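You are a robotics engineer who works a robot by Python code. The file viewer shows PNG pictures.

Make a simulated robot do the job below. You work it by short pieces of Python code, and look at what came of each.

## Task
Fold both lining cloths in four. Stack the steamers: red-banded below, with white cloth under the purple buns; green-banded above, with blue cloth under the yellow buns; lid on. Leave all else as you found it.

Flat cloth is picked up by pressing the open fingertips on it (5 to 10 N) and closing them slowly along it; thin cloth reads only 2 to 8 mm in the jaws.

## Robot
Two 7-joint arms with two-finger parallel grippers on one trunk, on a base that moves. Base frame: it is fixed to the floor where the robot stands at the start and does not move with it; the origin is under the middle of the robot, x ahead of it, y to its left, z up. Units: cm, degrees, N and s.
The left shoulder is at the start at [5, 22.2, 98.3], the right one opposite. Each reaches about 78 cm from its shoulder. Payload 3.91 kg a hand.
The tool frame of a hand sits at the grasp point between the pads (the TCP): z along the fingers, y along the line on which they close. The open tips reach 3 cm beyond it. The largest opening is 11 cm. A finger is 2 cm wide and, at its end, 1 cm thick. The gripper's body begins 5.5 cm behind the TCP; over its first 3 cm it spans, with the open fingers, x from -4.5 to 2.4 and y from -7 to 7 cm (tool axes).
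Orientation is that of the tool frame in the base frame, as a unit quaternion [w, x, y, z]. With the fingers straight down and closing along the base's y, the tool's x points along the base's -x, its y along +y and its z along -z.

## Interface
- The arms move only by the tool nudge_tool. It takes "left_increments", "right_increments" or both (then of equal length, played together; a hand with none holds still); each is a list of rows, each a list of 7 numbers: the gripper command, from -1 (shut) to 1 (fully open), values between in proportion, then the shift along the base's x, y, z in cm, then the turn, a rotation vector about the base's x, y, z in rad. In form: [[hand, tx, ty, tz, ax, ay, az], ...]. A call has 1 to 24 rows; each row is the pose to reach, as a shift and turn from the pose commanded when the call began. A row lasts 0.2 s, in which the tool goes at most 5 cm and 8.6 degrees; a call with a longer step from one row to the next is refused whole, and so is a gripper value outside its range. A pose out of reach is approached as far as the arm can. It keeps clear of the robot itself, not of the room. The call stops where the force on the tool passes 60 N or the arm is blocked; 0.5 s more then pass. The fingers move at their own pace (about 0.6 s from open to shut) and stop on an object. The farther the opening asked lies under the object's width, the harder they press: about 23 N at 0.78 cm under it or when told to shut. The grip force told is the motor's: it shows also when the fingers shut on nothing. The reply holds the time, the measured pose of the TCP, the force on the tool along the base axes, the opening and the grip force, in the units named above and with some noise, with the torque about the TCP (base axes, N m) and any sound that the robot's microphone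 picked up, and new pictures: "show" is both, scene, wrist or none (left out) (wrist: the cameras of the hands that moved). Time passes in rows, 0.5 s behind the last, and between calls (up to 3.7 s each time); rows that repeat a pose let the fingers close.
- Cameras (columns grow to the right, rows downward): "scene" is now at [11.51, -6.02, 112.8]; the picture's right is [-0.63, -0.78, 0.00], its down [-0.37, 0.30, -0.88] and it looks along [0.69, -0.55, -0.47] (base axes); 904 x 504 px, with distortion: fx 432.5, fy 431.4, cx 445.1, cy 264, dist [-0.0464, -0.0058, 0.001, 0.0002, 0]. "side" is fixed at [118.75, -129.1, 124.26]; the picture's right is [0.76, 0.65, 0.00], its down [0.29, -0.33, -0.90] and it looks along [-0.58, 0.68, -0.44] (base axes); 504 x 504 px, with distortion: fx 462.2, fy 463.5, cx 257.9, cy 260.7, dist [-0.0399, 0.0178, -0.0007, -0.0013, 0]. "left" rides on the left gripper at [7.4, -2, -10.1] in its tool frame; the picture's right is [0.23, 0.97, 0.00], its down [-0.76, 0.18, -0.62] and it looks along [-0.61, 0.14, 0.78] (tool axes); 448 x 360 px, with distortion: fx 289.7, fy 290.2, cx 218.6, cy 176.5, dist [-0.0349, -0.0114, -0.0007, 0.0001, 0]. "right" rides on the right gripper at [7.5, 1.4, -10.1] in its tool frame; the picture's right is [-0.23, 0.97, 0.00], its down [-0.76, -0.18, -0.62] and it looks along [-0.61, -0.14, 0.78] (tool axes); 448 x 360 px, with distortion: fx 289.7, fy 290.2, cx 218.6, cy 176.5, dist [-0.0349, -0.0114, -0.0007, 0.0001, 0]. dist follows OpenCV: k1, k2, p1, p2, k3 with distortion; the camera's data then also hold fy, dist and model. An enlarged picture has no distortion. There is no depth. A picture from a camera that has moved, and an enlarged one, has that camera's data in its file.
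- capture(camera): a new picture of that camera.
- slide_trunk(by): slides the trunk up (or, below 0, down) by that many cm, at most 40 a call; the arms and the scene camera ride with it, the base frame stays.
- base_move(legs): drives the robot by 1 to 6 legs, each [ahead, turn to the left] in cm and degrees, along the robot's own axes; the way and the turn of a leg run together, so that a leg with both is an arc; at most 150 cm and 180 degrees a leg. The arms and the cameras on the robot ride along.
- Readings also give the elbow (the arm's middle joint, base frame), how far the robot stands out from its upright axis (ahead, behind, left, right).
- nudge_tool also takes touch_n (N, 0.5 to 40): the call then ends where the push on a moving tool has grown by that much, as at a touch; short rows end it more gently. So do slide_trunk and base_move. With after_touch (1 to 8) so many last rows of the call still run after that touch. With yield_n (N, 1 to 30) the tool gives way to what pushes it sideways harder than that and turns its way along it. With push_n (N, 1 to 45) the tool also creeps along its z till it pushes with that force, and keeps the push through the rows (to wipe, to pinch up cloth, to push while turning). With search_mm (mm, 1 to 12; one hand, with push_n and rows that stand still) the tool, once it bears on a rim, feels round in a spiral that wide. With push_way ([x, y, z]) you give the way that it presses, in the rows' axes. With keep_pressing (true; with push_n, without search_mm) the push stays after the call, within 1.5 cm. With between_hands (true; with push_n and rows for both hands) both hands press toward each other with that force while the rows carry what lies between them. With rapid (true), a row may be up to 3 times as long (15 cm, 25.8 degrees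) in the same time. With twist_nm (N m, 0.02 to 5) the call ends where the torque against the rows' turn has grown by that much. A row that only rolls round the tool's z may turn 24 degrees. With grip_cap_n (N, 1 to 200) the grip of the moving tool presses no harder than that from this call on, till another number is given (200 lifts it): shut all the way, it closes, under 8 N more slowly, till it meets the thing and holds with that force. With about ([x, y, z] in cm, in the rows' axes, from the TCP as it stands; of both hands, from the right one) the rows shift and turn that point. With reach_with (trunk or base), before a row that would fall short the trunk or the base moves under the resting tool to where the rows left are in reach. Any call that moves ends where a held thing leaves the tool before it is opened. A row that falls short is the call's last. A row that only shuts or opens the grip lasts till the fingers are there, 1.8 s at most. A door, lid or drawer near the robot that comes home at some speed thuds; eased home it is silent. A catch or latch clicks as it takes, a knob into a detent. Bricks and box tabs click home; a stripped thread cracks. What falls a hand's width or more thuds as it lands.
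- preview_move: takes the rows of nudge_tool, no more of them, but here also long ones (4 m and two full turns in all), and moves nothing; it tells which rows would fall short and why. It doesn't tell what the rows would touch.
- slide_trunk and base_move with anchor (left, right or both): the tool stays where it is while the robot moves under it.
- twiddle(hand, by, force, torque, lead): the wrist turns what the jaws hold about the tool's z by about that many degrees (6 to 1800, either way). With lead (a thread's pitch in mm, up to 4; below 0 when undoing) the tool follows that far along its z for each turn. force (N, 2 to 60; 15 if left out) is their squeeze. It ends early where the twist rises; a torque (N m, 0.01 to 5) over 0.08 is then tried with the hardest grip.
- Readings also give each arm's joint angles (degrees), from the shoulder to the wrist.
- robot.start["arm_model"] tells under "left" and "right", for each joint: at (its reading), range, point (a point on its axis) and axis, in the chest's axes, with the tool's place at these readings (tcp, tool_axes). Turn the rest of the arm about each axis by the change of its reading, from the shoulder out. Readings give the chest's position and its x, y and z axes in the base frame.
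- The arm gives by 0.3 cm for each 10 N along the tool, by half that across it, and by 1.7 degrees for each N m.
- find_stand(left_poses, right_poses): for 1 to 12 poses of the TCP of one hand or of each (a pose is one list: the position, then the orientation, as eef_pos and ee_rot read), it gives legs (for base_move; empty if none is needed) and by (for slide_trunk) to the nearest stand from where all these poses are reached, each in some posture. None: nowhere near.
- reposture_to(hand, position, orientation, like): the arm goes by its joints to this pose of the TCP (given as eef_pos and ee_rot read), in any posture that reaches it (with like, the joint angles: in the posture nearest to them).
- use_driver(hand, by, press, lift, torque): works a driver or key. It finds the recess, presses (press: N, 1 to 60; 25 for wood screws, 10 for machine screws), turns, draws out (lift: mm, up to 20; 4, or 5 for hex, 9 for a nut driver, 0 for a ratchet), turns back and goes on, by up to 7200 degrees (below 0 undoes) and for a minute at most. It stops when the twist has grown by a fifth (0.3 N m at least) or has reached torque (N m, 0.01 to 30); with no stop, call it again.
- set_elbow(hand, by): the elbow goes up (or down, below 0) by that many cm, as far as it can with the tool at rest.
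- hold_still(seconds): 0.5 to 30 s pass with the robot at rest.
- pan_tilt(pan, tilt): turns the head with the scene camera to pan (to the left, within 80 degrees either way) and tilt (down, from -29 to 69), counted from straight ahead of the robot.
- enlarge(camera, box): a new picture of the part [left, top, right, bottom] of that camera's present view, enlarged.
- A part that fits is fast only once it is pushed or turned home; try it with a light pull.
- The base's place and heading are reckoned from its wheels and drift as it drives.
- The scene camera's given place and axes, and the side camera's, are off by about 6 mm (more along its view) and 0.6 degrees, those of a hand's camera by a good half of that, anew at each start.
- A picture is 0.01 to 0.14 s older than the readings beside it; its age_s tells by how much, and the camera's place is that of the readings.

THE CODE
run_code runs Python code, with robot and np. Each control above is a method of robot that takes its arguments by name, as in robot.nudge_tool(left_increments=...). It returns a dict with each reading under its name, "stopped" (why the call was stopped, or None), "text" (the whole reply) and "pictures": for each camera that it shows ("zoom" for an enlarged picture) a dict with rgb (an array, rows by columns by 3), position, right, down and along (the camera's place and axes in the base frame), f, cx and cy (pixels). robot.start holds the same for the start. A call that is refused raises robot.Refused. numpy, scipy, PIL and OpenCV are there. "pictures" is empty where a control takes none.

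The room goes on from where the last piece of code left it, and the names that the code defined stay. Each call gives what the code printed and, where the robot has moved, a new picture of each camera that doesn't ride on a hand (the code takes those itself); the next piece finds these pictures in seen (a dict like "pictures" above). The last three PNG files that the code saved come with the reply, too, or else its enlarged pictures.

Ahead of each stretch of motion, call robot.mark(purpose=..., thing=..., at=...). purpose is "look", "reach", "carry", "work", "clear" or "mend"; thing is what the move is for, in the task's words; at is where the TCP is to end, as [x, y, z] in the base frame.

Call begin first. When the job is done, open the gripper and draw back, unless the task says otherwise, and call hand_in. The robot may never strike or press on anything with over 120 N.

Request:
begin()

```text
The code runs in /workdir/runs/start0.
clock: 0.0
left_eef_pos: [40.34, -0.47, 98.9]
left_ee_rot: [0.0, 0.0, 1.0, 0.0]
left_contact_force: [0.0, 0.0, 0.0]
left_torque: [0.0, 0.0, 0.0]
left_gripper_width: 11.01
left_gripper_force: 0.0
left_joint angles: [108.1, 10.3, -75.5, 83.5, 106.7, -108.9, 78.3]
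left_elbow: [33.0, 25.6, 108.0]
right_eef_pos: [15.99, -55.37, 103.32]
right_ee_rot: [0.0, 0.0, 1.0, 0.0]
right_contact_force: [0.0, 0.0, 0.0]
right_torque: [0.0, 0.0, 0.0]
right_gripper_width: 11.01
right_gripper_force: 0.1
right_joint angles: [129.1, 9.9, 67.7, 95.4, 50.0, 97.7, 64.1]
right_elbow: [27.0, -29.2, 117.2]
trunk travel left (down, up): [-22.5, 25.7]
robot x, y, heading: [-0.07, -0.07, -0.0]
stands out: [45.0, 29.0, 32.0, 62.0]
chest position: [-0.0, 0.0, 98.3]
chest axes: [[1.0, 0.0, 0.0], [0.0, 1.0, 0.0], [0.0, 0.0, 1.0]]
head pan, tilt: [-38.8, 28.3]
at 0 s; pictures: scene, side
```

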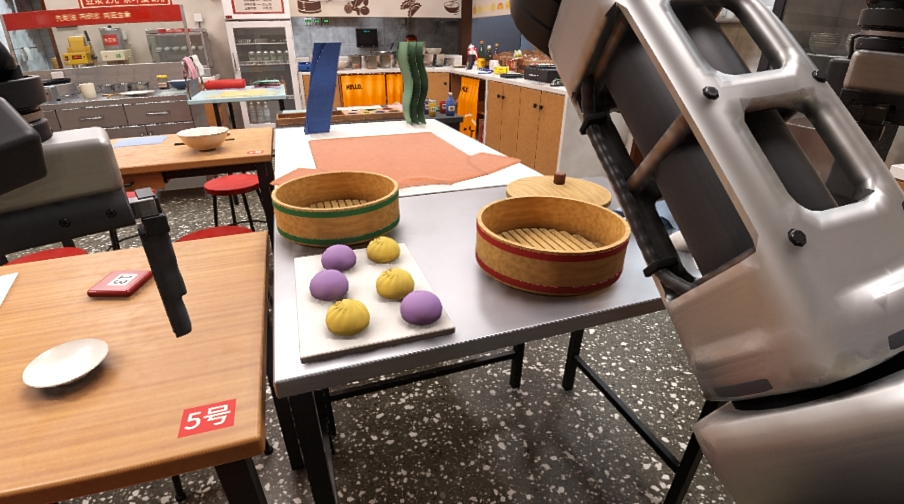

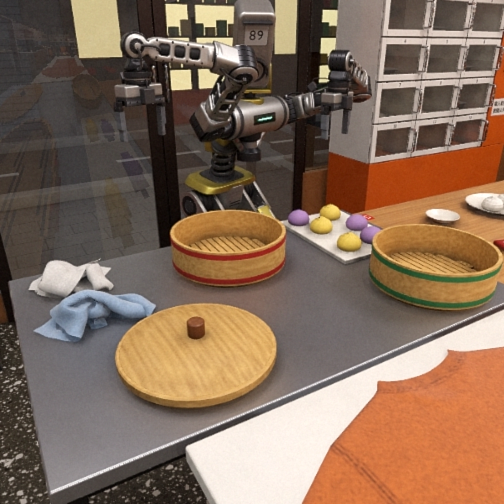

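```python
import json
print({k:(v if k not in ('pictures','text','arm_model') else '...') for k,v in robot.start.items()})
print(robot.start['arm_model'])
for k,p in robot.start['pictures'].items():
    print(k,{a:b for a,b in p.items() if a!='rgb'})
r=robot.enlarge(camera='side',box=[10,230,180,360])
r=robot.enlarge(camera='side',box=[100,180,350,420])
r=robot.enlarge(camera='scene',box=[260,150,480,380])
print({a:b for a,b in r['pictures']['zoom'].items() if a!='rgb'}, r['pictures']['zoom']['rgb'].shape)
```

```text
{'stopped': None, 'text': '...', 'clock': 0.0, 'left_eef_pos': [40.34, -0.47, 98.9], 'left_ee_rot': [0.0, 0.0, 1.0, 0.0], 'left_contact_force': [0.0, 0.0, 0.0], 'left_torque': [0.0, 0.0, 0.0], 'left_gripper_width': 11.01, 'left_gripper_force': 0.0, 'left_joint angles': [108.1, 10.3, -75.5, 83.5, 106.7, -108.9, 78.3], 'left_elbow': [33.0, 25.6, 108.0], 'right_eef_pos': [15.99, -55.37, 103.32], 'right_ee_rot': [0.0, 0.0, 1.0, 0.0], 'right_contact_force': [0.0, 0.0, 0.0], 'right_torque': [0.0, 0.0, 0.0], 'right_gripper_width': 11.01, 'right_gripper_force': 0.1, 'right_joint angles': [129.1, 9.9, 67.7, 95.4, 50.0, 97.7, 64.1], 'right_elbow': [27.0, -29.2, 117.2], 'trunk travel left (down, up)': [-22.5, 25.7], 'robot x, y, heading': [-0.07, -0.07, -0.0], 'stands out': [45.0, 29.0, 32.0, 62.0], 'chest position': [-0.0, 0.0, 98.3], 'chest axes': [[1.0, 0.0, 0.0], [0.0, 1.0, 0.0], [0.0, 0.0, 1.0]], 'head pan, tilt': [-38.8, 28.3], 'pictures': '...', 'arm_model': '...'}
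{'left': {'at': [108.13, 10.31, -75.47, 83.54, 106.68, -108.94, 78.34], 'range': [[-66.0, 170.0], [-23.0, 147.0], [-147.0, 147.0], [2.0, 144.0], [-164.0, 164.0], [-115.0, 115.0], [-172.0, 172.0]], 'point': [[5.0, 15.78, 0.0], [5.0, 22.22, 0.0], [13.35, 23.82, 2.73], [33.0, 25.64, 9.7], [36.6, 17.68, 13.23], [40.34, -0.46, 19.6], [40.34, -0.46, 14.1]], 'axis': [[0.0, -1.0, 0.0], [-0.3112, 0.0, 0.9504], [-0.935, -0.1789, -0.3062], [0.3439, -0.2469, -0.906], [-0.1911, 0.9262, -0.325], [-0.9794, -0.2021, 0.0001], [0.0, 0.0004, 1.0]], 'slides': [False, False, False, False, False, False, False], 'tcp': [40.34, -0.47, 0.6], 'tool_axes': [[-1.0, 0.0001, 0.0], [0.0001, 1.0, -0.0004], [0.0, -0.0004, -1.0]]}, 'right': {'at': [129.14, 9.94, 67.73, 95.37, 50.01, 97.7, 64.11], 'range': [[-66.0, 170.0], [-23.0, 147.0], [-147.0, 147.0], [2.0, 144.0], [-164.0, 164.0], [-115.0, 115.0], [-172.0, 172.0]], 'point': [[5.0, -15.78, 0.0], [5.0, -22.22, 0.0], [11.82, -23.77, 5.55], [27.01, -29.19, 18.89], [24.47, -37.91, 21.4], [15.99, -55.37, 24.02], [15.99, -55.37, 18.52]], 'axis': [[0.0, -1.0, 0.0], [0.6312, 0.0, -0.7756], [0.764, -0.1727, 0.6217], [0.5333, -0.3733, -0.7591], [-0.4331, -0.8913, 0.134], [0.8995, -0.437, 0.0003], [0.0002, -0.0002, -1.0]], 'slides': [False, False, False, False, False, False, False], 'tcp': [15.99, -55.37, 5.02], 'tool_axes': [[-1.0, 0.0004, -0.0002], [0.0004, 1.0, -0.0002], [0.0002, -0.0002, -1.0]]}}
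scene {'position': array([ 11.51,  -6.02, 112.8 ]), 'right': array([-0.6265, -0.7794,  0.    ]), 'down': array([-0.3699,  0.2973, -0.8802]), 'along': array([ 0.686 , -0.5514, -0.4746]), 'f': 432.5, 'cx': 445.1, 'cy': 264.0, 'fy': 431.4, 'dist': array([-0.0464, -0.0058,  0.001 ,  0.0002,  0.    ]), 'model': 'radial', 'age_s': 0.026}
right {'position': array([  8.54, -53.84, 113.47]), 'right': array([ 2.259e-01,  9.742e-01, -7.000e-04]), 'down': array([ 0.7613, -0.1762,  0.624 ]), 'along': array([ 0.6078, -0.1415, -0.7815]), 'f': 289.7, 'cx': 218.6, 'cy': 176.5, 'fy': 290.2, 'dist': array([-0.0349, -0.0114, -0.0007,  0.0001,  0.    ]), 'model': 'radial', 'age_s': 0.048}
left {'position': array([ 32.96,  -2.44, 108.97]), 'right': array([-0.2283,  0.9736, -0.0016]), 'down': array([0.7609, 0.1794, 0.6236]), 'along': array([ 0.6074,  0.1411, -0.7818]), 'f': 289.7, 'cx': 218.6, 'cy': 176.5, 'fy': 290.2, 'dist': array([-0.0349, -0.0114, -0.0007,  0.0001,  0.    ]), 'model': 'radial', 'age_s': 0.034}
side {'position': array([ 118.75, -129.1 ,  124.26]), 'right': array([0.7596, 0.6504, 0.    ]), 'down': array([ 0.2862, -0.3343, -0.898 ]), 'along': array([-0.5841,  0.6821, -0.4401]), 'f': 462.2, 'cx': 257.9, 'cy': 260.7, 'fy': 463.5, 'dist': array([-0.0399,  0.0178, -0.0007, -0.0013,  0.    ]), 'model': 'radial', 'age_s': 0.106}
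{'position': array([ 11.51,  -6.02, 112.8 ]), 'right': array([-0.6265, -0.7794,  0.    ]), 'down': array([-0.3699,  0.2973, -0.8802]), 'along': array([ 0.686 , -0.5514, -0.4746]), 'f': 938.1, 'cx': 617.3, 'cy': 251.4, 'age_s': 0.026} (506, 904, 3)
at 0 s; pictures: 002_zoom.png, 003_zoom.png, 004_zoom.png
```

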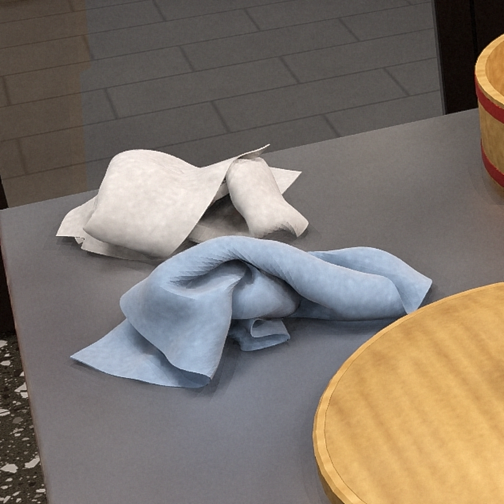

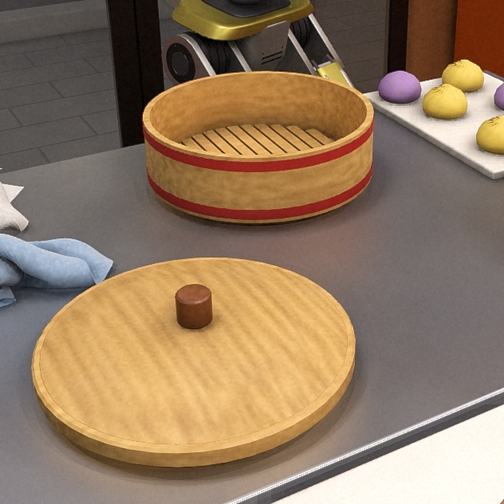

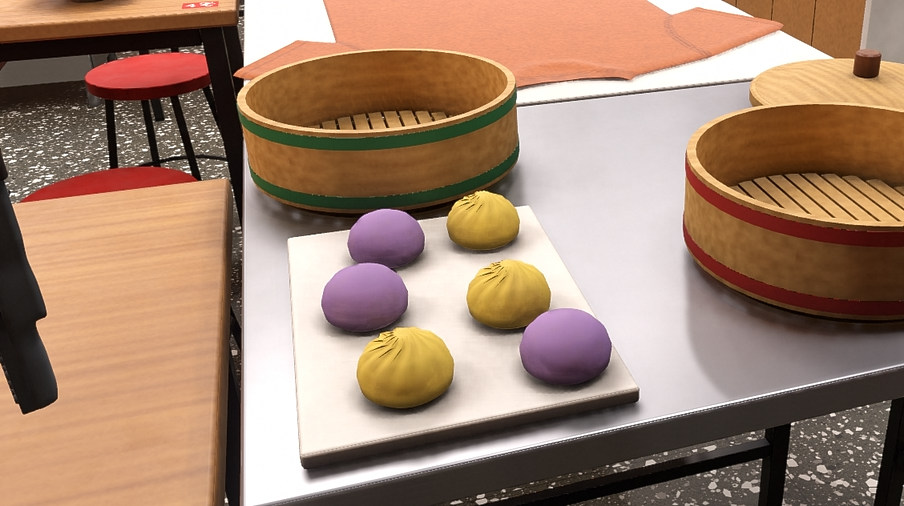

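```python
import cv2, numpy as np
from PIL import Image, ImageDraw
from scipy.spatial.transform import Rotation as R
np.set_printoptions(precision=2,suppress=True)
def Kof(p): return np.array([[p['f'],0,p['cx']],[0,p.get('fy',p['f']),p['cy']],[0,0,1.]])
def Dof(p): return np.array(p.get('dist',np.zeros(5)),float)
def ray(p,uv):
    n=cv2.undistortPoints(np.array([[uv]],float),Kof(p),Dof(p))[0,0]
    d=n[0]*np.array(p['right'])+n[1]*np.array(p['down'])+np.array(p['along'])
    return np.array(p['position'],float),d/np.linalg.norm(d)
def onz(p,uv,z):
    o,d=ray(p,uv); return o+d*(z-o[2])/d[2]
def proj(p,X):
    X=np.atleast_2d(np.array(X,float))-np.array(p['position'])
    C=X@np.array([p['right'],p['down'],p['along']]).T
    uv,_=cv2.projectPoints(C,np.zeros(3),np.zeros(3),Kof(p),Dof(p))
    return uv[:,0,:]
def tri(*obs):
    A=np.zeros((3,3));b=np.zeros(3);rs=[]
    for p,uv in obs:
        o,d=ray(p,uv);M=np.eye(3)-np.outer(d,d);A+=M;b+=M@o;rs.append((o,M))
    X=np.linalg.solve(A,b)
    return X,[round(float(np.linalg.norm(M@(X-o))),2) for o,M in rs]
def save(p,name,s=1):
    im=Image.fromarray(np.array(p['rgb'] if isinstance(p,dict) else p,np.uint8))
    if s!=1: im=im.resize((int(im.width*s),int(im.height*s)),Image.BICUBIC)
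    im.save(name)
def cap(c): return robot.capture(camera=c)['pictures'][c]
def zoom(c,box): return robot.enlarge(camera=c,box=[int(b) for b in box])['pictures']['zoom']
def topview(p,z,x0,x1,y0,y1,s=10,grid=5):
    # picture: up=+x, left=+y
    xs=x1-(np.arange(int((x1-x0)*s))+.5)/s; ys=y1-(np.arange(int((y1-y0)*s))+.5)/s
    X,Y=np.meshgrid(xs,ys,indexing='ij')
    P=np.stack([X,Y,np.full_like(X,z)],-1).reshape(-1,3)
    C=(P-np.array(p['position']))@np.array([p['right'],p['down'],p['along']]).T
    ok=C[:,2]>1; n=C[:,:2]/np.maximum(C[:,2:],1); r2=(n**2).sum(1); ok&=r2<2.2
    k1,k2,p1,p2,k3=Dof(p); f=1+k1*r2+k2*r2**2
    xd=n[:,0]*f+2*p1*n[:,0]*n[:,1]+p2*(r2+2*n[:,0]**2); yd=n[:,1]*f+p1*(r2+2*n[:,1]**2)+2*p2*n[:,0]*n[:,1]
    K=Kof(p); u=np.where(ok,xd*K[0,0]+K[0,2],-9); v=np.where(ok,yd*K[1,1]+K[1,2],-9)
    im=cv2.remap(np.array(p['rgb'],np.uint8),u.reshape(X.shape).astype('f4'),v.reshape(X.shape).astype('f4'),cv2.INTER_CUBIC)
    if grid:
        ov=im.copy()
        for x in np.arange(np.ceil(x0/grid)*grid,x1,grid):
            r=int((x1-x)*s); cv2.line(ov,(0,r),(im.shape[1],r),(0,255,0),1)
        for y in np.arange(np.ceil(y0/grid)*grid,y1,grid):
            c=int((y1-y)*s); cv2.line(ov,(c,0),(c,im.shape[0]),(0,255,0),1)
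        im=cv2.addWeighted(im,.75,ov,.25,0)
        for x in np.arange(np.ceil(x0/grid)*grid,x1,grid): cv2.putText(im,'%d'%x,(2,int((x1-x)*s)+4),0,.4,(255,255,0),1)
        for y in np.arange(np.ceil(y0/grid)*grid,y1,grid): cv2.putText(im,'%d'%y,(int((y1-y)*s)-12,12),0,.4,(255,255,0),1)
    return im
S0=robot.start['pictures']
save(S0['right'],'r.png',2); save(S0['left'],'l.png',2); save(S0['side'],'s.png',2)
# knob top, buns
print('knob',tri((S0['scene'],(560,174.5)),(S0['side'],(196,321))))
print('purple near right',tri((S0['scene'],(421,307)),(S0['side'],(298.5,217.5))))
print('yellow near',tri((S0['scene'],(347.5,317)),(S0['side'],(329.5,212.5))))
print('yellow mid',tri((S0['scene'],(395,284)),(S0['side'],(320.5,226))))
print('yellow far',tri((S0['scene'],(382.5,250)),(S0['side'],(349,241.5))))
print('purple mid',tri((S0['scene'],(328.5,285)),(S0['side'],(357,222.5))))
print('tray corner',tri((S0['scene'],(404,243.5)),(S0['side'],(346.5,260.5))))
```

```text
knob (array([ 71.43, -88.77,  83.55]), [0.08, 0.08])
purple near right (array([ 51.35, -33.78,  80.12]), [0.09, 0.09])
yellow near (array([ 55.53, -24.99,  80.08]), [0.08, 0.08])
yellow mid (array([ 58.94, -34.56,  79.89]), [0.07, 0.07])
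yellow far (array([ 69.78, -38.93,  80.03]), [0.21, 0.21])
purple mid (array([ 64.98, -26.67,  79.96]), [0.21, 0.21])
tray corner (array([ 72.86, -45.19,  78.29]), [0.33, 0.33])
at 0 s; pictures: r.png, l.png, s.png
```

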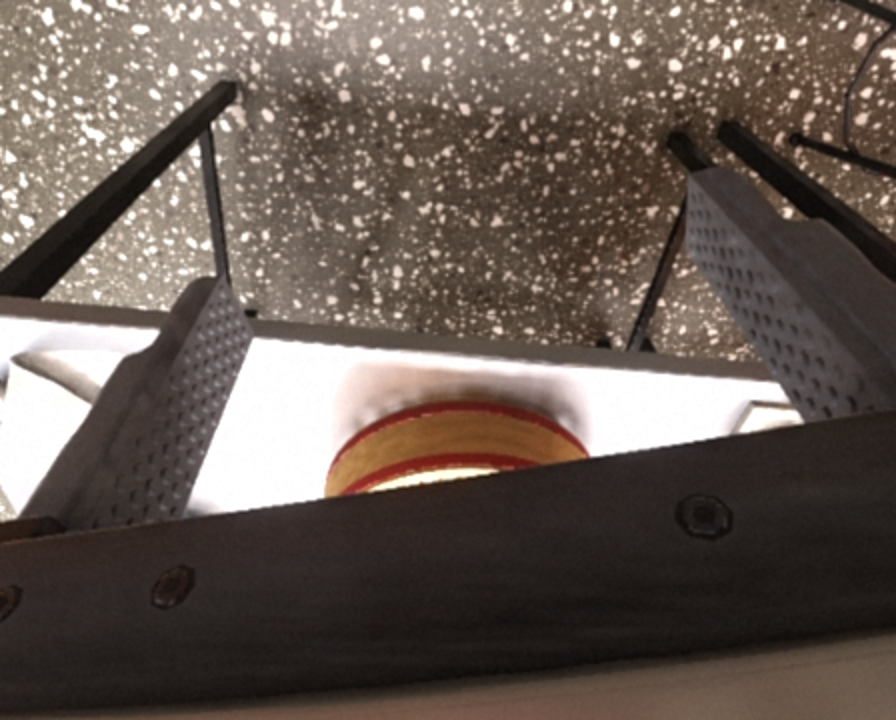

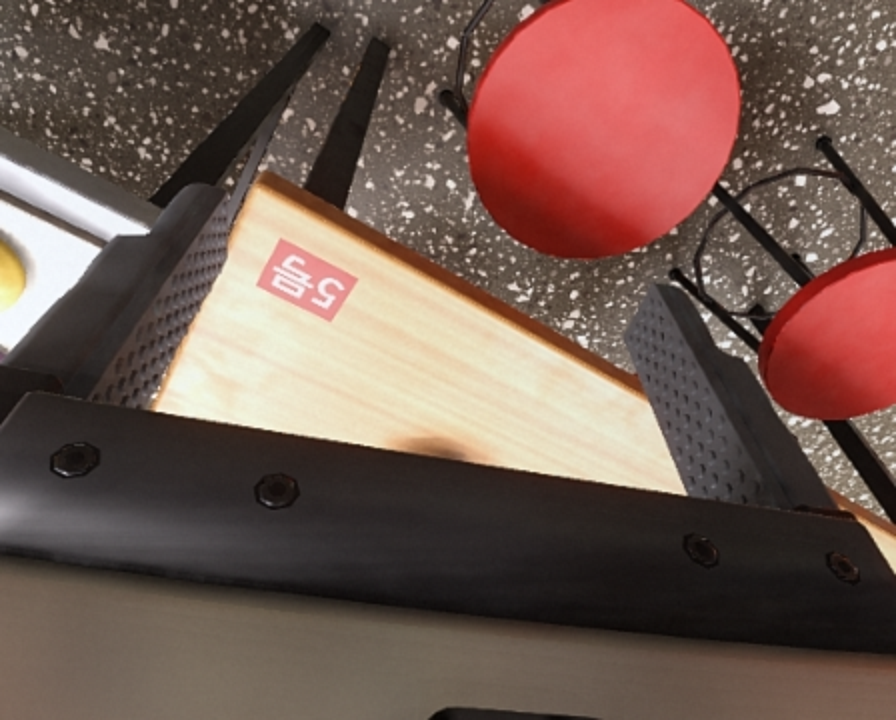

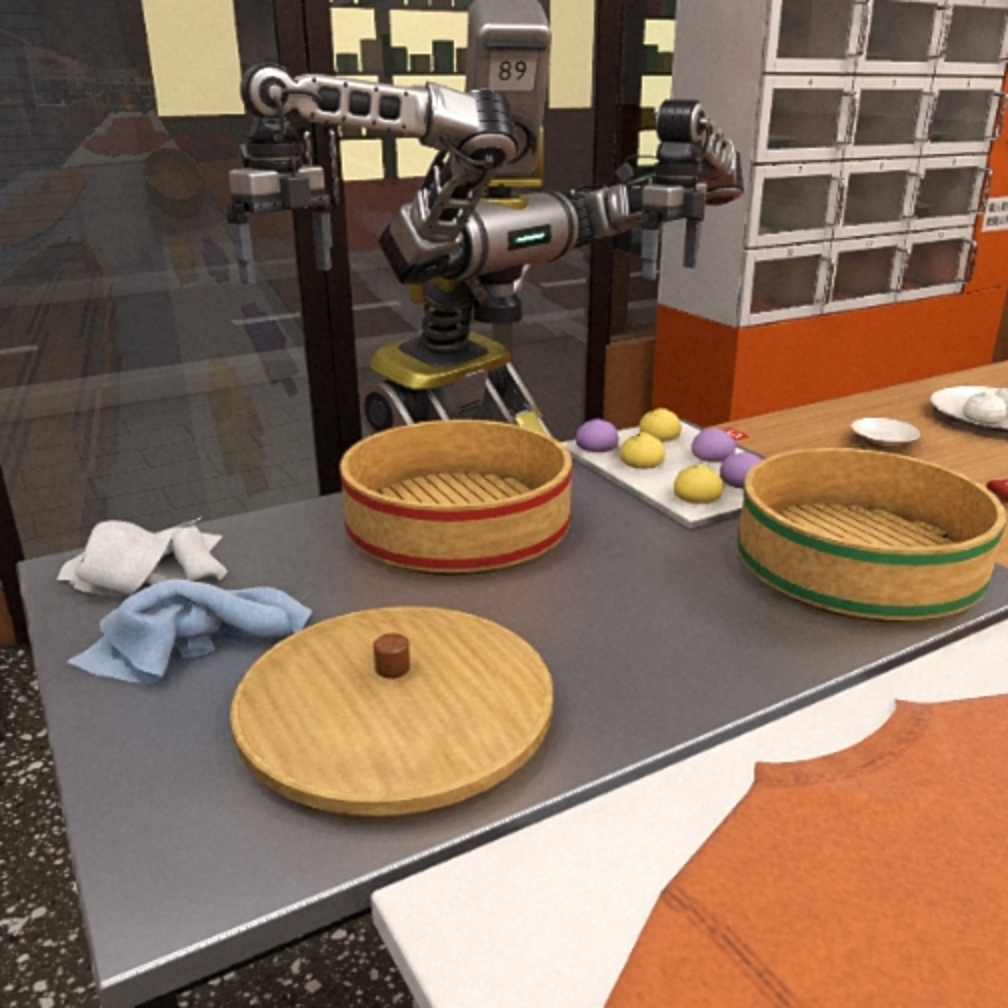

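```python
a=topview(S0['side'],77,10,120,-130,0,s=7,grid=10)
b=topview(S0['scene'],77,10,120,-130,0,s=7,grid=10)
save(a,'a.png');save(b,'b.png')
sc,sd=S0['scene'],S0['side']
for z in (76.5,77,77.5):
    print(z,'side corners',onz(sd,(9.5,281.5),z),onz(sd,(50,491),z),'near edge',onz(sd,(170,246),z),'far edge',onz(sd,(500,299),z))
    print('  scene corner',onz(sc,(275,381),z),onz(sc,(660,298),z),onz(sc,(480,189),z),onz(sc,(400,197),z),onz(sc,(274,250),z))
```

```text
76.5 side corners [ 21.17 -97.87  76.5 ] [  76.72 -117.49   76.5 ] near edge [ 33.15 -63.09  76.5 ] far edge [104.17 -36.52  76.5 ]
  scene corner [ 53.8  -14.14  76.5 ] [ 34.27 -67.32  76.5 ] [ 90.59 -81.3   76.5 ] [ 98.5  -61.53  76.5 ] [ 88.72 -26.41  76.5 ]
77 side corners [ 22.19 -98.2   77.  ] [  77.16 -117.61   77.  ] near edge [ 34.05 -63.78  77.  ] far edge [104.32 -37.49  77.  ]
  scene corner [ 53.22 -14.03  77.  ] [ 33.96 -66.48  77.  ] [ 89.5  -80.27  77.  ] [ 97.3  -60.76  77.  ] [ 87.66 -26.13  77.  ]
77.5 side corners [ 23.21 -98.53  77.5 ] [  77.6  -117.73   77.5 ] near edge [ 34.94 -64.47  77.5 ] far edge [104.48 -38.46  77.5 ]
  scene corner [ 52.63 -13.91  77.5 ] [ 33.65 -65.64  77.5 ] [ 88.41 -79.23  77.5 ] [ 96.11 -60.    77.5 ] [ 86.6  -25.85  77.5 ]
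at 0 s; pictures: a.png, b.png
```

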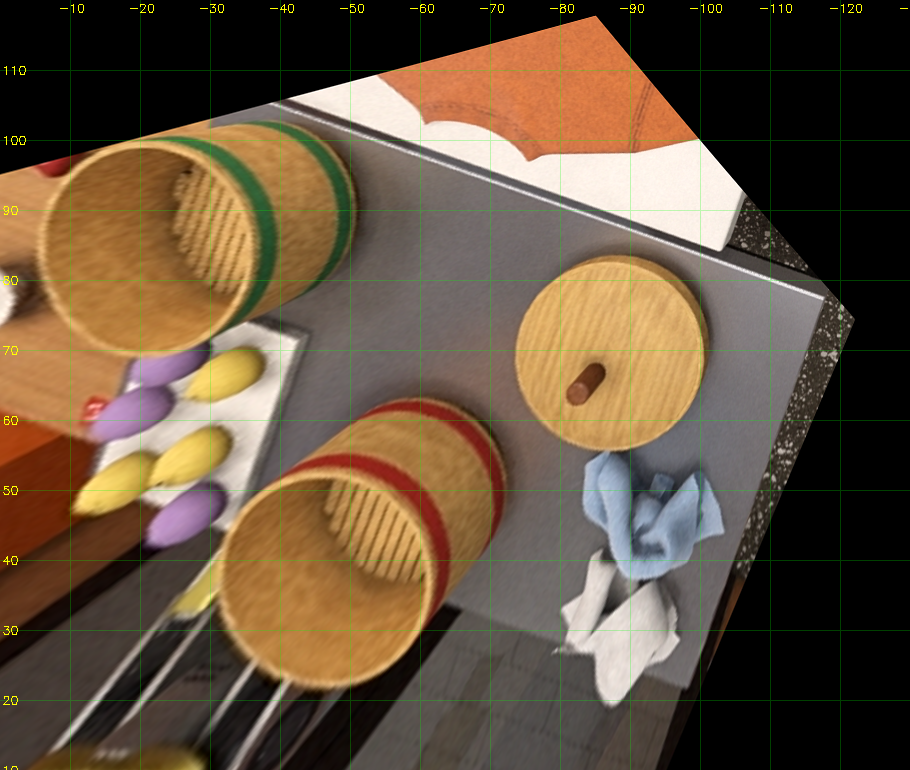

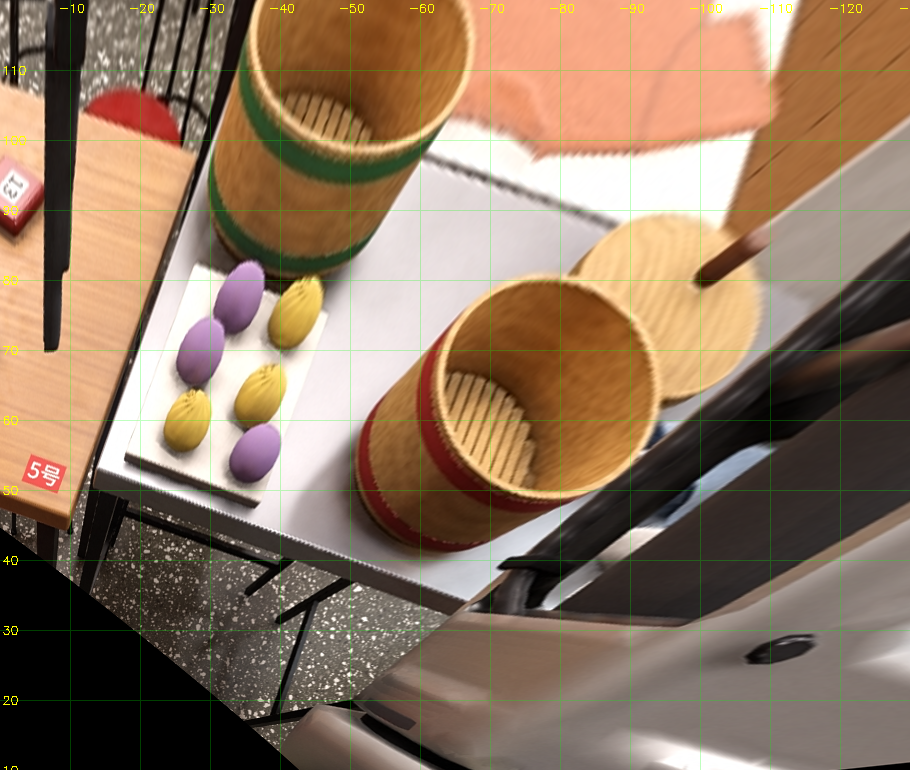

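```python
z1=zoom('side',[22,230,118,326]); z2=zoom('side',[30,252,160,382]); z3=zoom('scene',[250,260,740,504])
save(z1,'a.png',2);save(z2,'b.png',2);save(z3,'c.png')
```

```text
at 0 s; pictures: a.png, b.png, c.png
```

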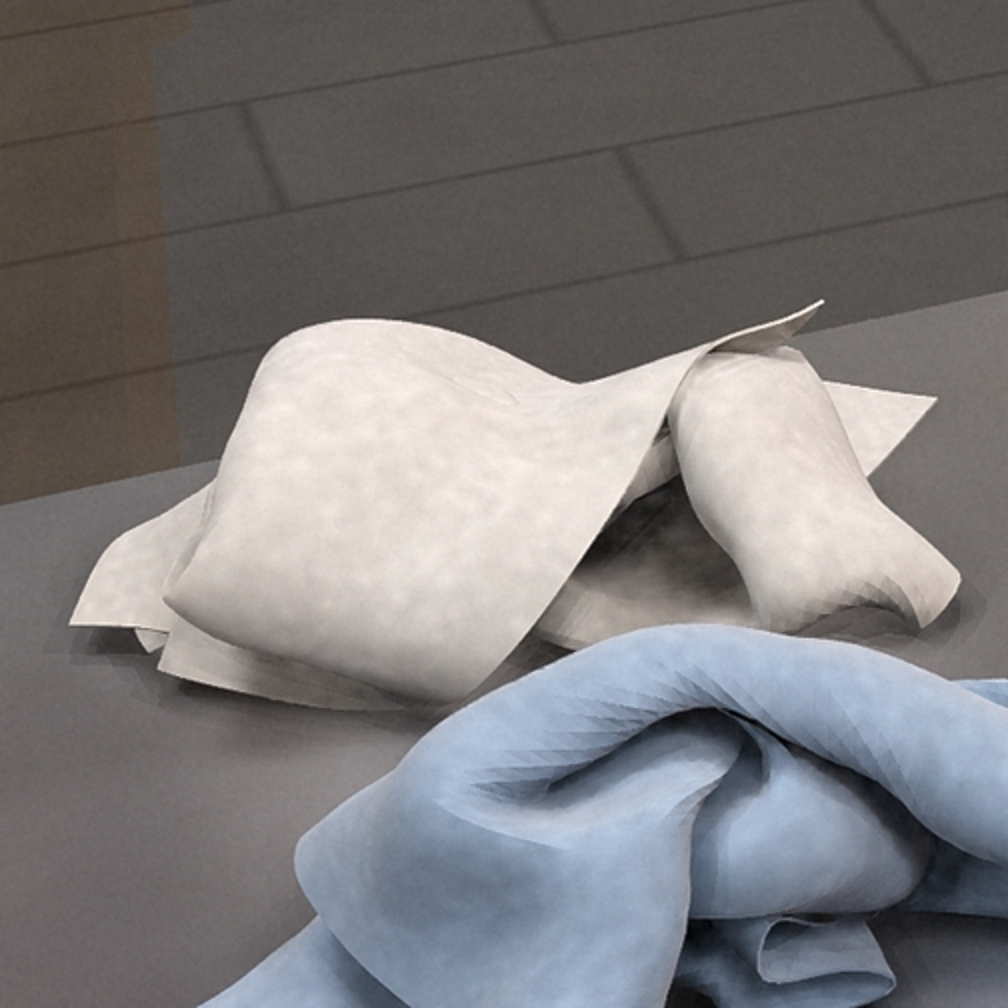

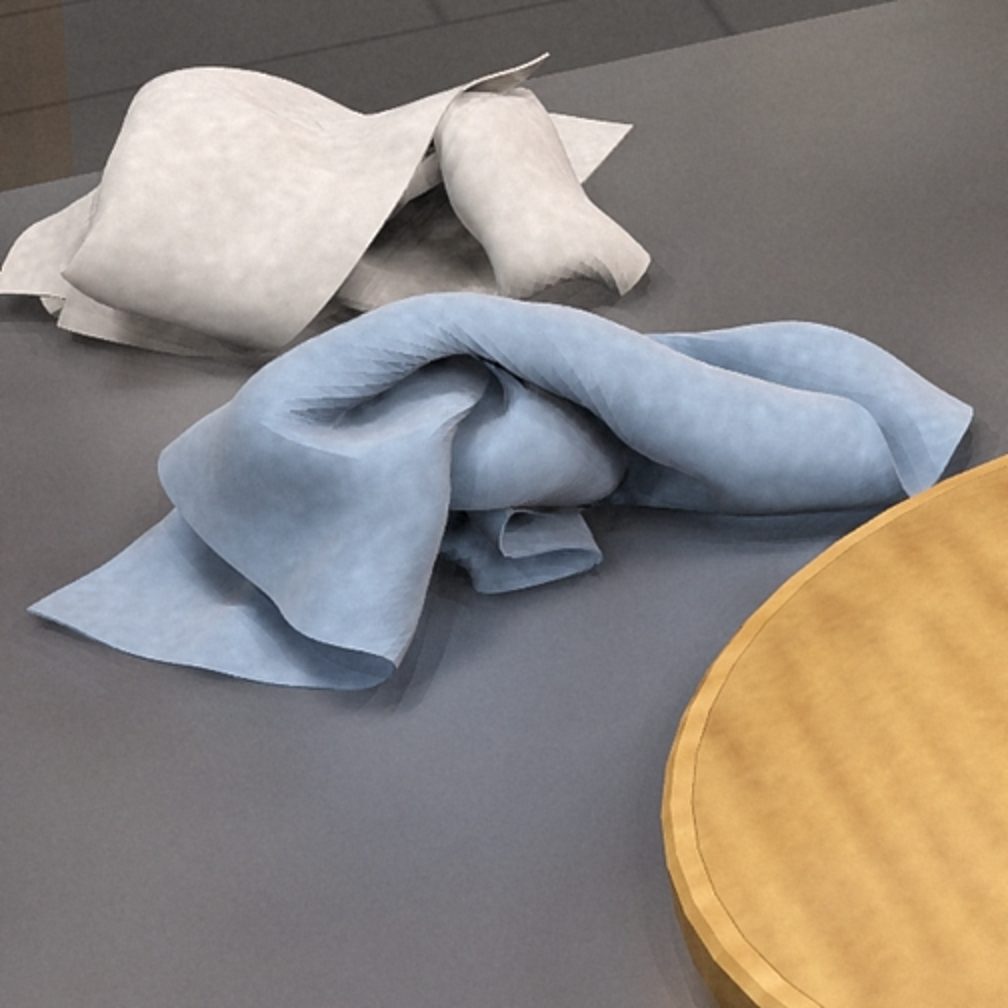

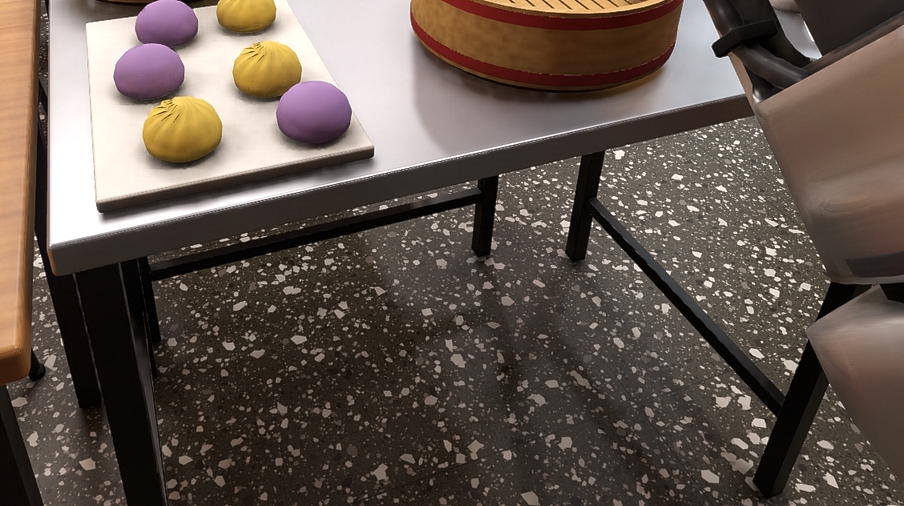

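```python
th=np.radians(-19.7); U=np.array([np.cos(th),np.sin(th),0]); V=np.array([-np.sin(th),np.cos(th),0]); O=np.array([22.2,-98.2,0])
def uv(X): X=np.array(X,float); return np.array([(X-O)@U,(X-O)@V,X[2]])
def W(u,v,z): return O+u*U+v*V+np.array([0,0,z])
for n,p in dict(nearright=(768,497),farright=(576,261),white=(481,256)).items(): X=onz(z3,p,0);print(n,X,uv(X))
X=onz(sd,(7,323),0);print('door',X,uv(X))
from scipy.optimize import least_squares
def fitcirc(obs,x0,fixz=None):
    def f(x):
        z=x[2] if fixz is None else fixz
        return np.array([np.linalg.norm(onz(p,q,z)[:2]-x[:2])-x[3] for p,qs in obs for q in qs])
    s=least_squares(f,x0); return s.x,np.abs(s.fun).max()
za=zoom('side',[160,180,300,320]); zb=zoom('scene',[460,170,645,300]); zc=zoom('side',[360,195,504,339])
save(za,'a.png',2); save(zb,'b.png'); save(zc,'c.png',2)
```

```text
nearright [ 25.93 -94.68   0.  ] [2.32 4.57 0.  ]
farright [  72.65 -111.4     0.  ] [51.94  4.57  0.  ]
white [ 85.47 -97.64   0.  ] [59.37 21.86  0.  ]
door [-93.71 -67.12   0.  ] [-119.61   -9.81    0.  ]
at 0 s; pictures: a.png, b.png, c.png
```

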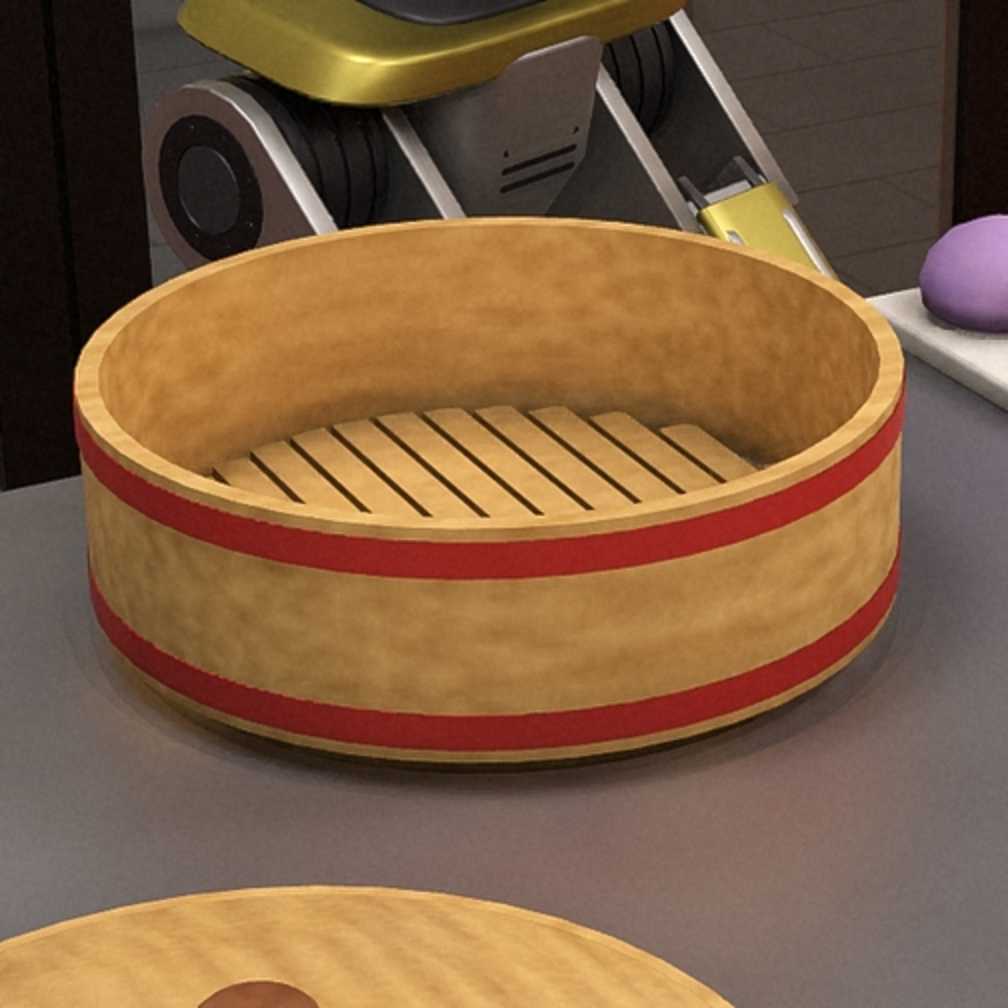

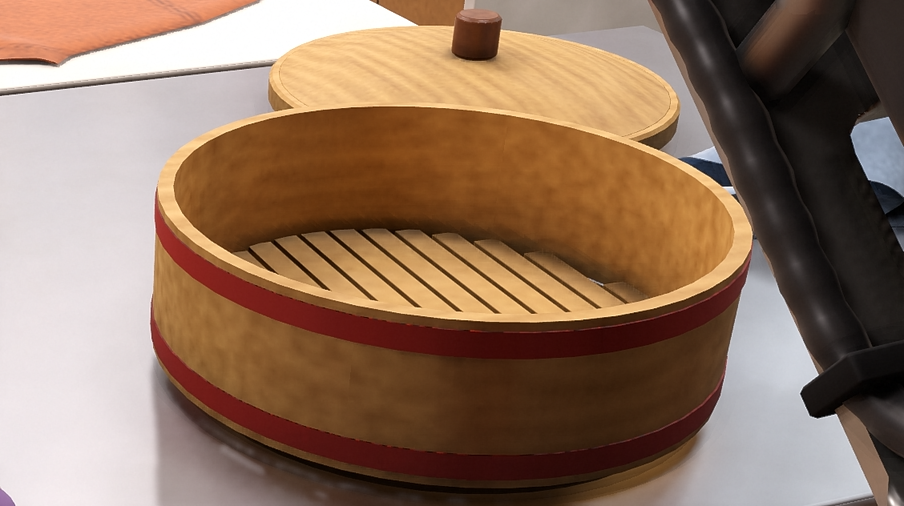

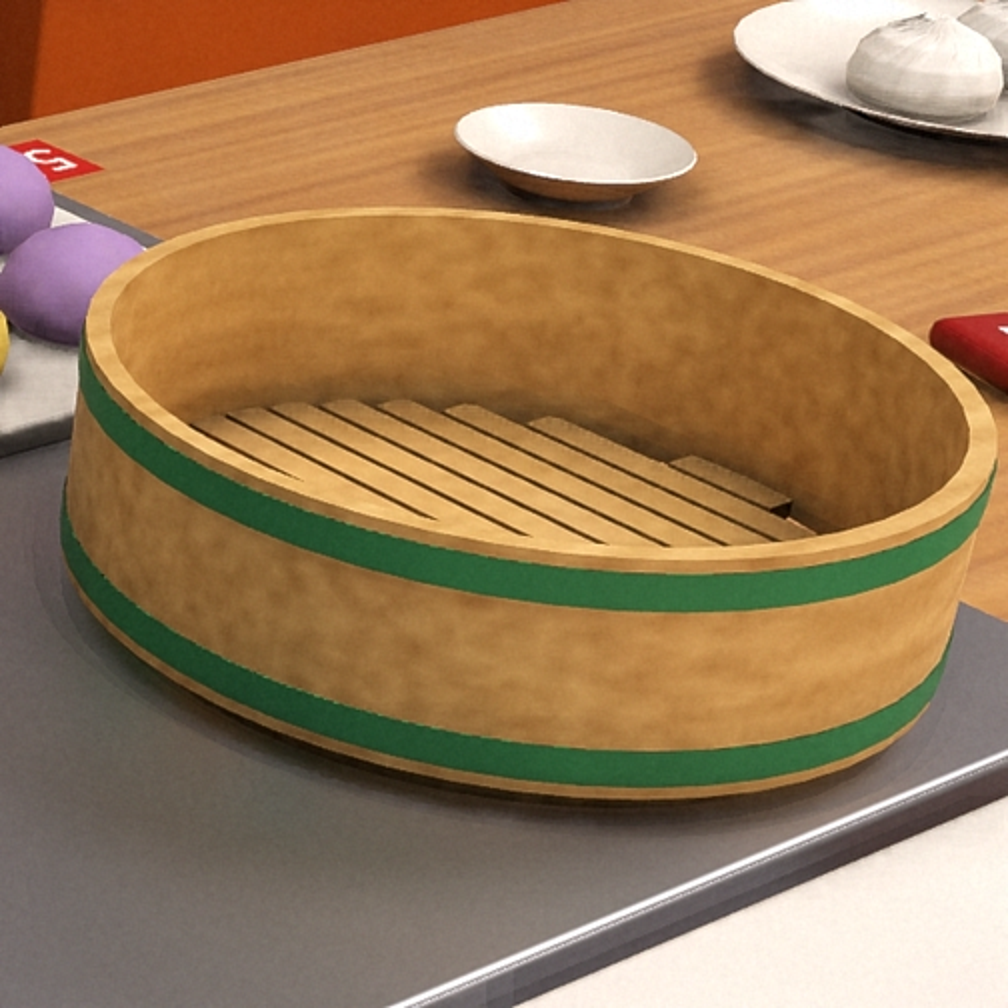

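```python
h=lambda L,s=2:[((a+.5)/s-.5,(b+.5)/s-.5) for a,b in L]
redA=h([(99,385),(150,311),(300,248),(500,227),(700,253),(830,309),(880,375),(800,468),(650,510),(500,519),(300,504),(150,450)])
redB=[(174,190),(230,133),(330,110),(430,108),(560,124),(680,170),(734,232),(680,290),(560,314),(430,310),(300,283),(200,232)]
print('red inner',fitcirc([(za,redA),(zb,redB)],[52,-61,86,11.5]))
redAo=h([(76,385),(500,217),(904,370),(500,531)]); redBo=[(157,190),(430,103),(752,232),(540,323)]
print('red outer',fitcirc([(za,redAo),(zb,redBo)],[52,-61,86,12.5]))
zg=zoom('scene',[260,150,480,380])
gA=h([(110,320),(200,241),(400,216),(600,240),(800,300),(930,372),(969,435),(900,512),(700,548),(500,531),(300,474),(160,396)])
gB=[(245,97),(300,63),(400,52),(480,62),(508,81),(470,113),(380,130),(290,125)]
print('green inner',fitcirc([(zc,gA),(zg,gB)],[91,-40,86,11.5]))
x,_=fitcirc([(za,redA),(zb,redB)],[52,-61,86,11.5]); print(uv(x[:3]))
x,_=fitcirc([(zc,gA),(zg,gB)],[91,-40,86,11.5]); print(uv(x[:3]))
# bottom of wall and floor
def zoncyl(p,q,c,r,near=True):
    o,d=ray(p,q);a=d[:2]@d[:2];b=2*d[:2]@(o[:2]-c[:2]);cc=(o[:2]-c[:2])@(o[:2]-c[:2])-r*r
    t=(-b+(-1 if near else 1)*np.sqrt(b*b-4*a*cc))/2/a;return o+t*d
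x,_=fitcirc([(za,redAo),(zb,redBo)],[52,-61,86,12.5])
print('wall bottom',zoncyl(za,(250,381),x,x[3]),'floor',zoncyl(za,(250,202.5),x,x[3]-1.0,False))
# robot's hip
for q in [(190,30),(370,80),(680,10)]:
    o,d=ray(za,(q[0]/2,q[1]/2)); print([ (o+d*(xx-o[0])/d[0]).round(0) for xx in (-12,0,12)])
```

```text
red inner (array([ 52.12, -61.41,  85.36,  11.67]), np.float64(0.6242252729899871))
red outer (array([ 52.08, -61.23,  85.42,  12.43]), np.float64(0.33303707263308446))
green inner (array([ 90.22, -40.38,  85.31,  11.65]), np.float64(0.7992922849829203))
[15.76 44.72 85.36]
[44.55 77.37 85.31]
wall bottom [ 60.67 -70.21  78.08] floor [ 44.2  -52.96  78.94]
[array([-12., -18.,  73.]), array([  0., -28.,  78.]), array([ 12., -38.,  83.])]
[array([-12.,  -5.,  68.]), array([ -0., -17.,  73.]), array([ 12., -28.,  78.])]
[array([-12.,  21.,  66.]), array([ 0.,  7., 71.]), array([12., -6., 76.])]
at 0 s; pictures: 011_zoom.png
```

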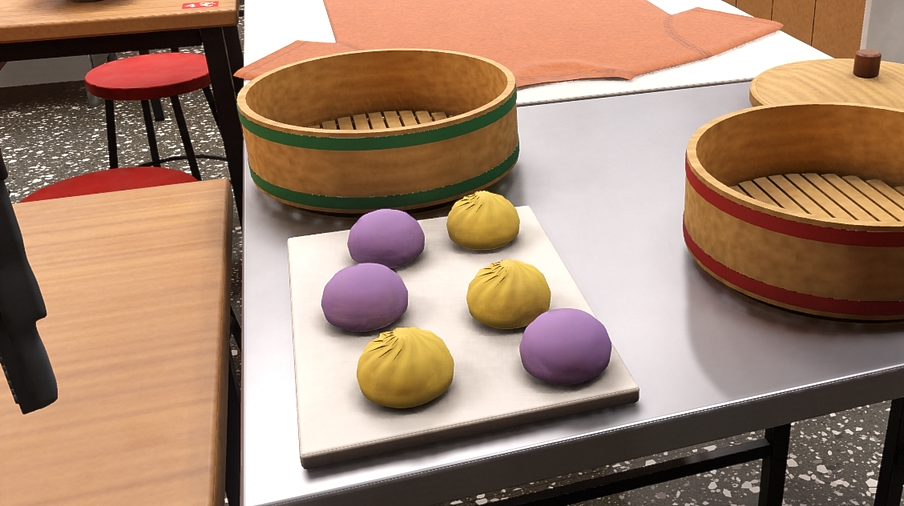

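```python
lf=S0['left']; rt=S0['right']
for z in (43,47):
    print([onz(lf,q,z).round(0) for q in [(302,62),(234,60),(370,55),(302,129),(270,3)]])
print('stool foot',onz(lf,(222,47),0),onz(lf,(411,71),0),onz(lf,(338,137),0))
print('table legs',uv(onz(lf,(160,14),0)),uv(onz(lf,(189,21),0)), uv(onz(rt,(115,43),0)),uv(onz(rt,(338,68),0)))
def sim(legs,p=(0,0,0)):
    x,y,a=p; out=[]
    for d,t in legs:
        for i in range(40):
            a+=np.radians(t)/80; x+=d/40*np.cos(a); y+=d/40*np.sin(a); a+=np.radians(t)/80; out.append((x,y,a))
    return np.array(out)
goal=W(-30,40,0)
def f(x):
    e=sim([(x[0],x[1]),(x[2],0),(x[3],-19.7-x[1])])[-1]
    return [e[0]-goal[0],e[1]-goal[1],(x[0]-6)*.3,(x[3]-16)*.3]
s=least_squares(f,[6,-85,35,16]); x=s.x; legs=[(x[0],x[1]),(x[2],0),(x[3],-19.7-x[1])]; print(goal,legs)
P=sim(legs)
for p in P[::10]: print(uv([p[0],p[1],0])[:2],round(np.degrees(p[2])+19.7))
```

```text
[array([48., 20., 43.]), array([51.,  5., 43.]), array([43., 34., 43.]), array([64., 27., 43.]), array([39.,  9., 43.])]
[array([47., 19., 47.]), array([50.,  5., 47.]), array([43., 32., 47.]), array([62., 25., 47.]), array([39.,  9., 47.])]
stool foot [59.94  4.95  0.  ] [51.08 76.69  0.  ] [84.25 62.92  0.  ]
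table legs [ 3.15 86.49  0.  ] [-0.22 95.77  0.  ] [3.98 2.17 0.  ] [ 3.21 87.5   0.  ]
[  7.44 -50.43   0.  ] [(np.float64(6.0), np.float64(-96.60157580001204)), (np.float64(34.09206350585004), 0), (np.float64(16.0), np.float64(76.90157580001204))]
[-53.86  85.02] 17
[-52.38  85.15] -7
[-50.97  84.67] -31
[-49.88  83.65] -55
[-49.14  81.59] -77
[-47.21  73.29] -77
[-45.28  64.99] -77
[-43.35  56.69] -77
[-41.51  48.83] -75
[-39.85  45.21] -56
[-37.1   42.34] -37
[-33.55  40.54] -17
at 0 s; pictures: none, as the robot has not moved
```

```python
robot.mark(purpose='look',thing='floor between the base, the stool and the table',at=[40.34,-0.47,98.9])
r=robot.pan_tilt(pan=-25,tilt=62); print(r['text'])
p=r['pictures']['scene']; print({a:b for a,b in p.items() if a!='rgb'})
save(topview(p,0,-30,100,-110,60,s=5,grid=10),'a.png')
```

```text
clock: 1.4
left_eef_pos: [40.34, -0.47, 98.9]
left_ee_rot: [0.0, 0.0, 1.0, 0.0]
left_contact_force: [0.1, -0.9, -0.2]
left_torque: [0.31, -0.11, 0.0]
left_gripper_width: 11.01
left_gripper_force: 0.0
left_joint angles: [108.1, 10.3, -75.5, 83.5, 106.7, -108.9, 78.3]
left_elbow: [33.0, 25.6, 108.0]
right_eef_pos: [16.0, -55.37, 103.32]
right_ee_rot: [0.0, 0.0, 1.0, 0.0]
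right_contact_force: [0.1, -0.2, -0.1]
right_torque: [-0.09, -0.04, -0.03]
right_gripper_width: 11.01
right_gripper_force: 0.1
right_joint angles: [129.1, 9.9, 67.7, 95.4, 50.0, 97.7, 64.1]
right_elbow: [27.0, -29.2, 117.2]
trunk travel left (down, up): [-22.5, 25.7]
robot x, y, heading: [-0.07, -0.07, -0.0]
stands out: [45.0, 29.0, 32.0, 62.0]
chest position: [-0.0, 0.0, 98.3]
chest axes: [[1.0, 0.0, 0.0], [0.0, 1.0, 0.0], [0.0, 0.0, 1.0]]
head pan, tilt: [-24.9, 62.0]
{'position': array([ 10.09,  -2.82, 107.87]), 'right': array([-0.42, -0.91,  0.  ]), 'down': array([-0.8 ,  0.37, -0.47]), 'along': array([ 0.43, -0.2 , -0.88]), 'f': 432.5, 'cx': 445.1, 'cy': 264.0, 'fy': 431.4, 'dist': array([-0.05, -0.01,  0.  ,  0.  ,  0.  ]), 'model': 'radial', 'age_s': 0.049}
at 1 s; pictures: scene, side, a.png
```

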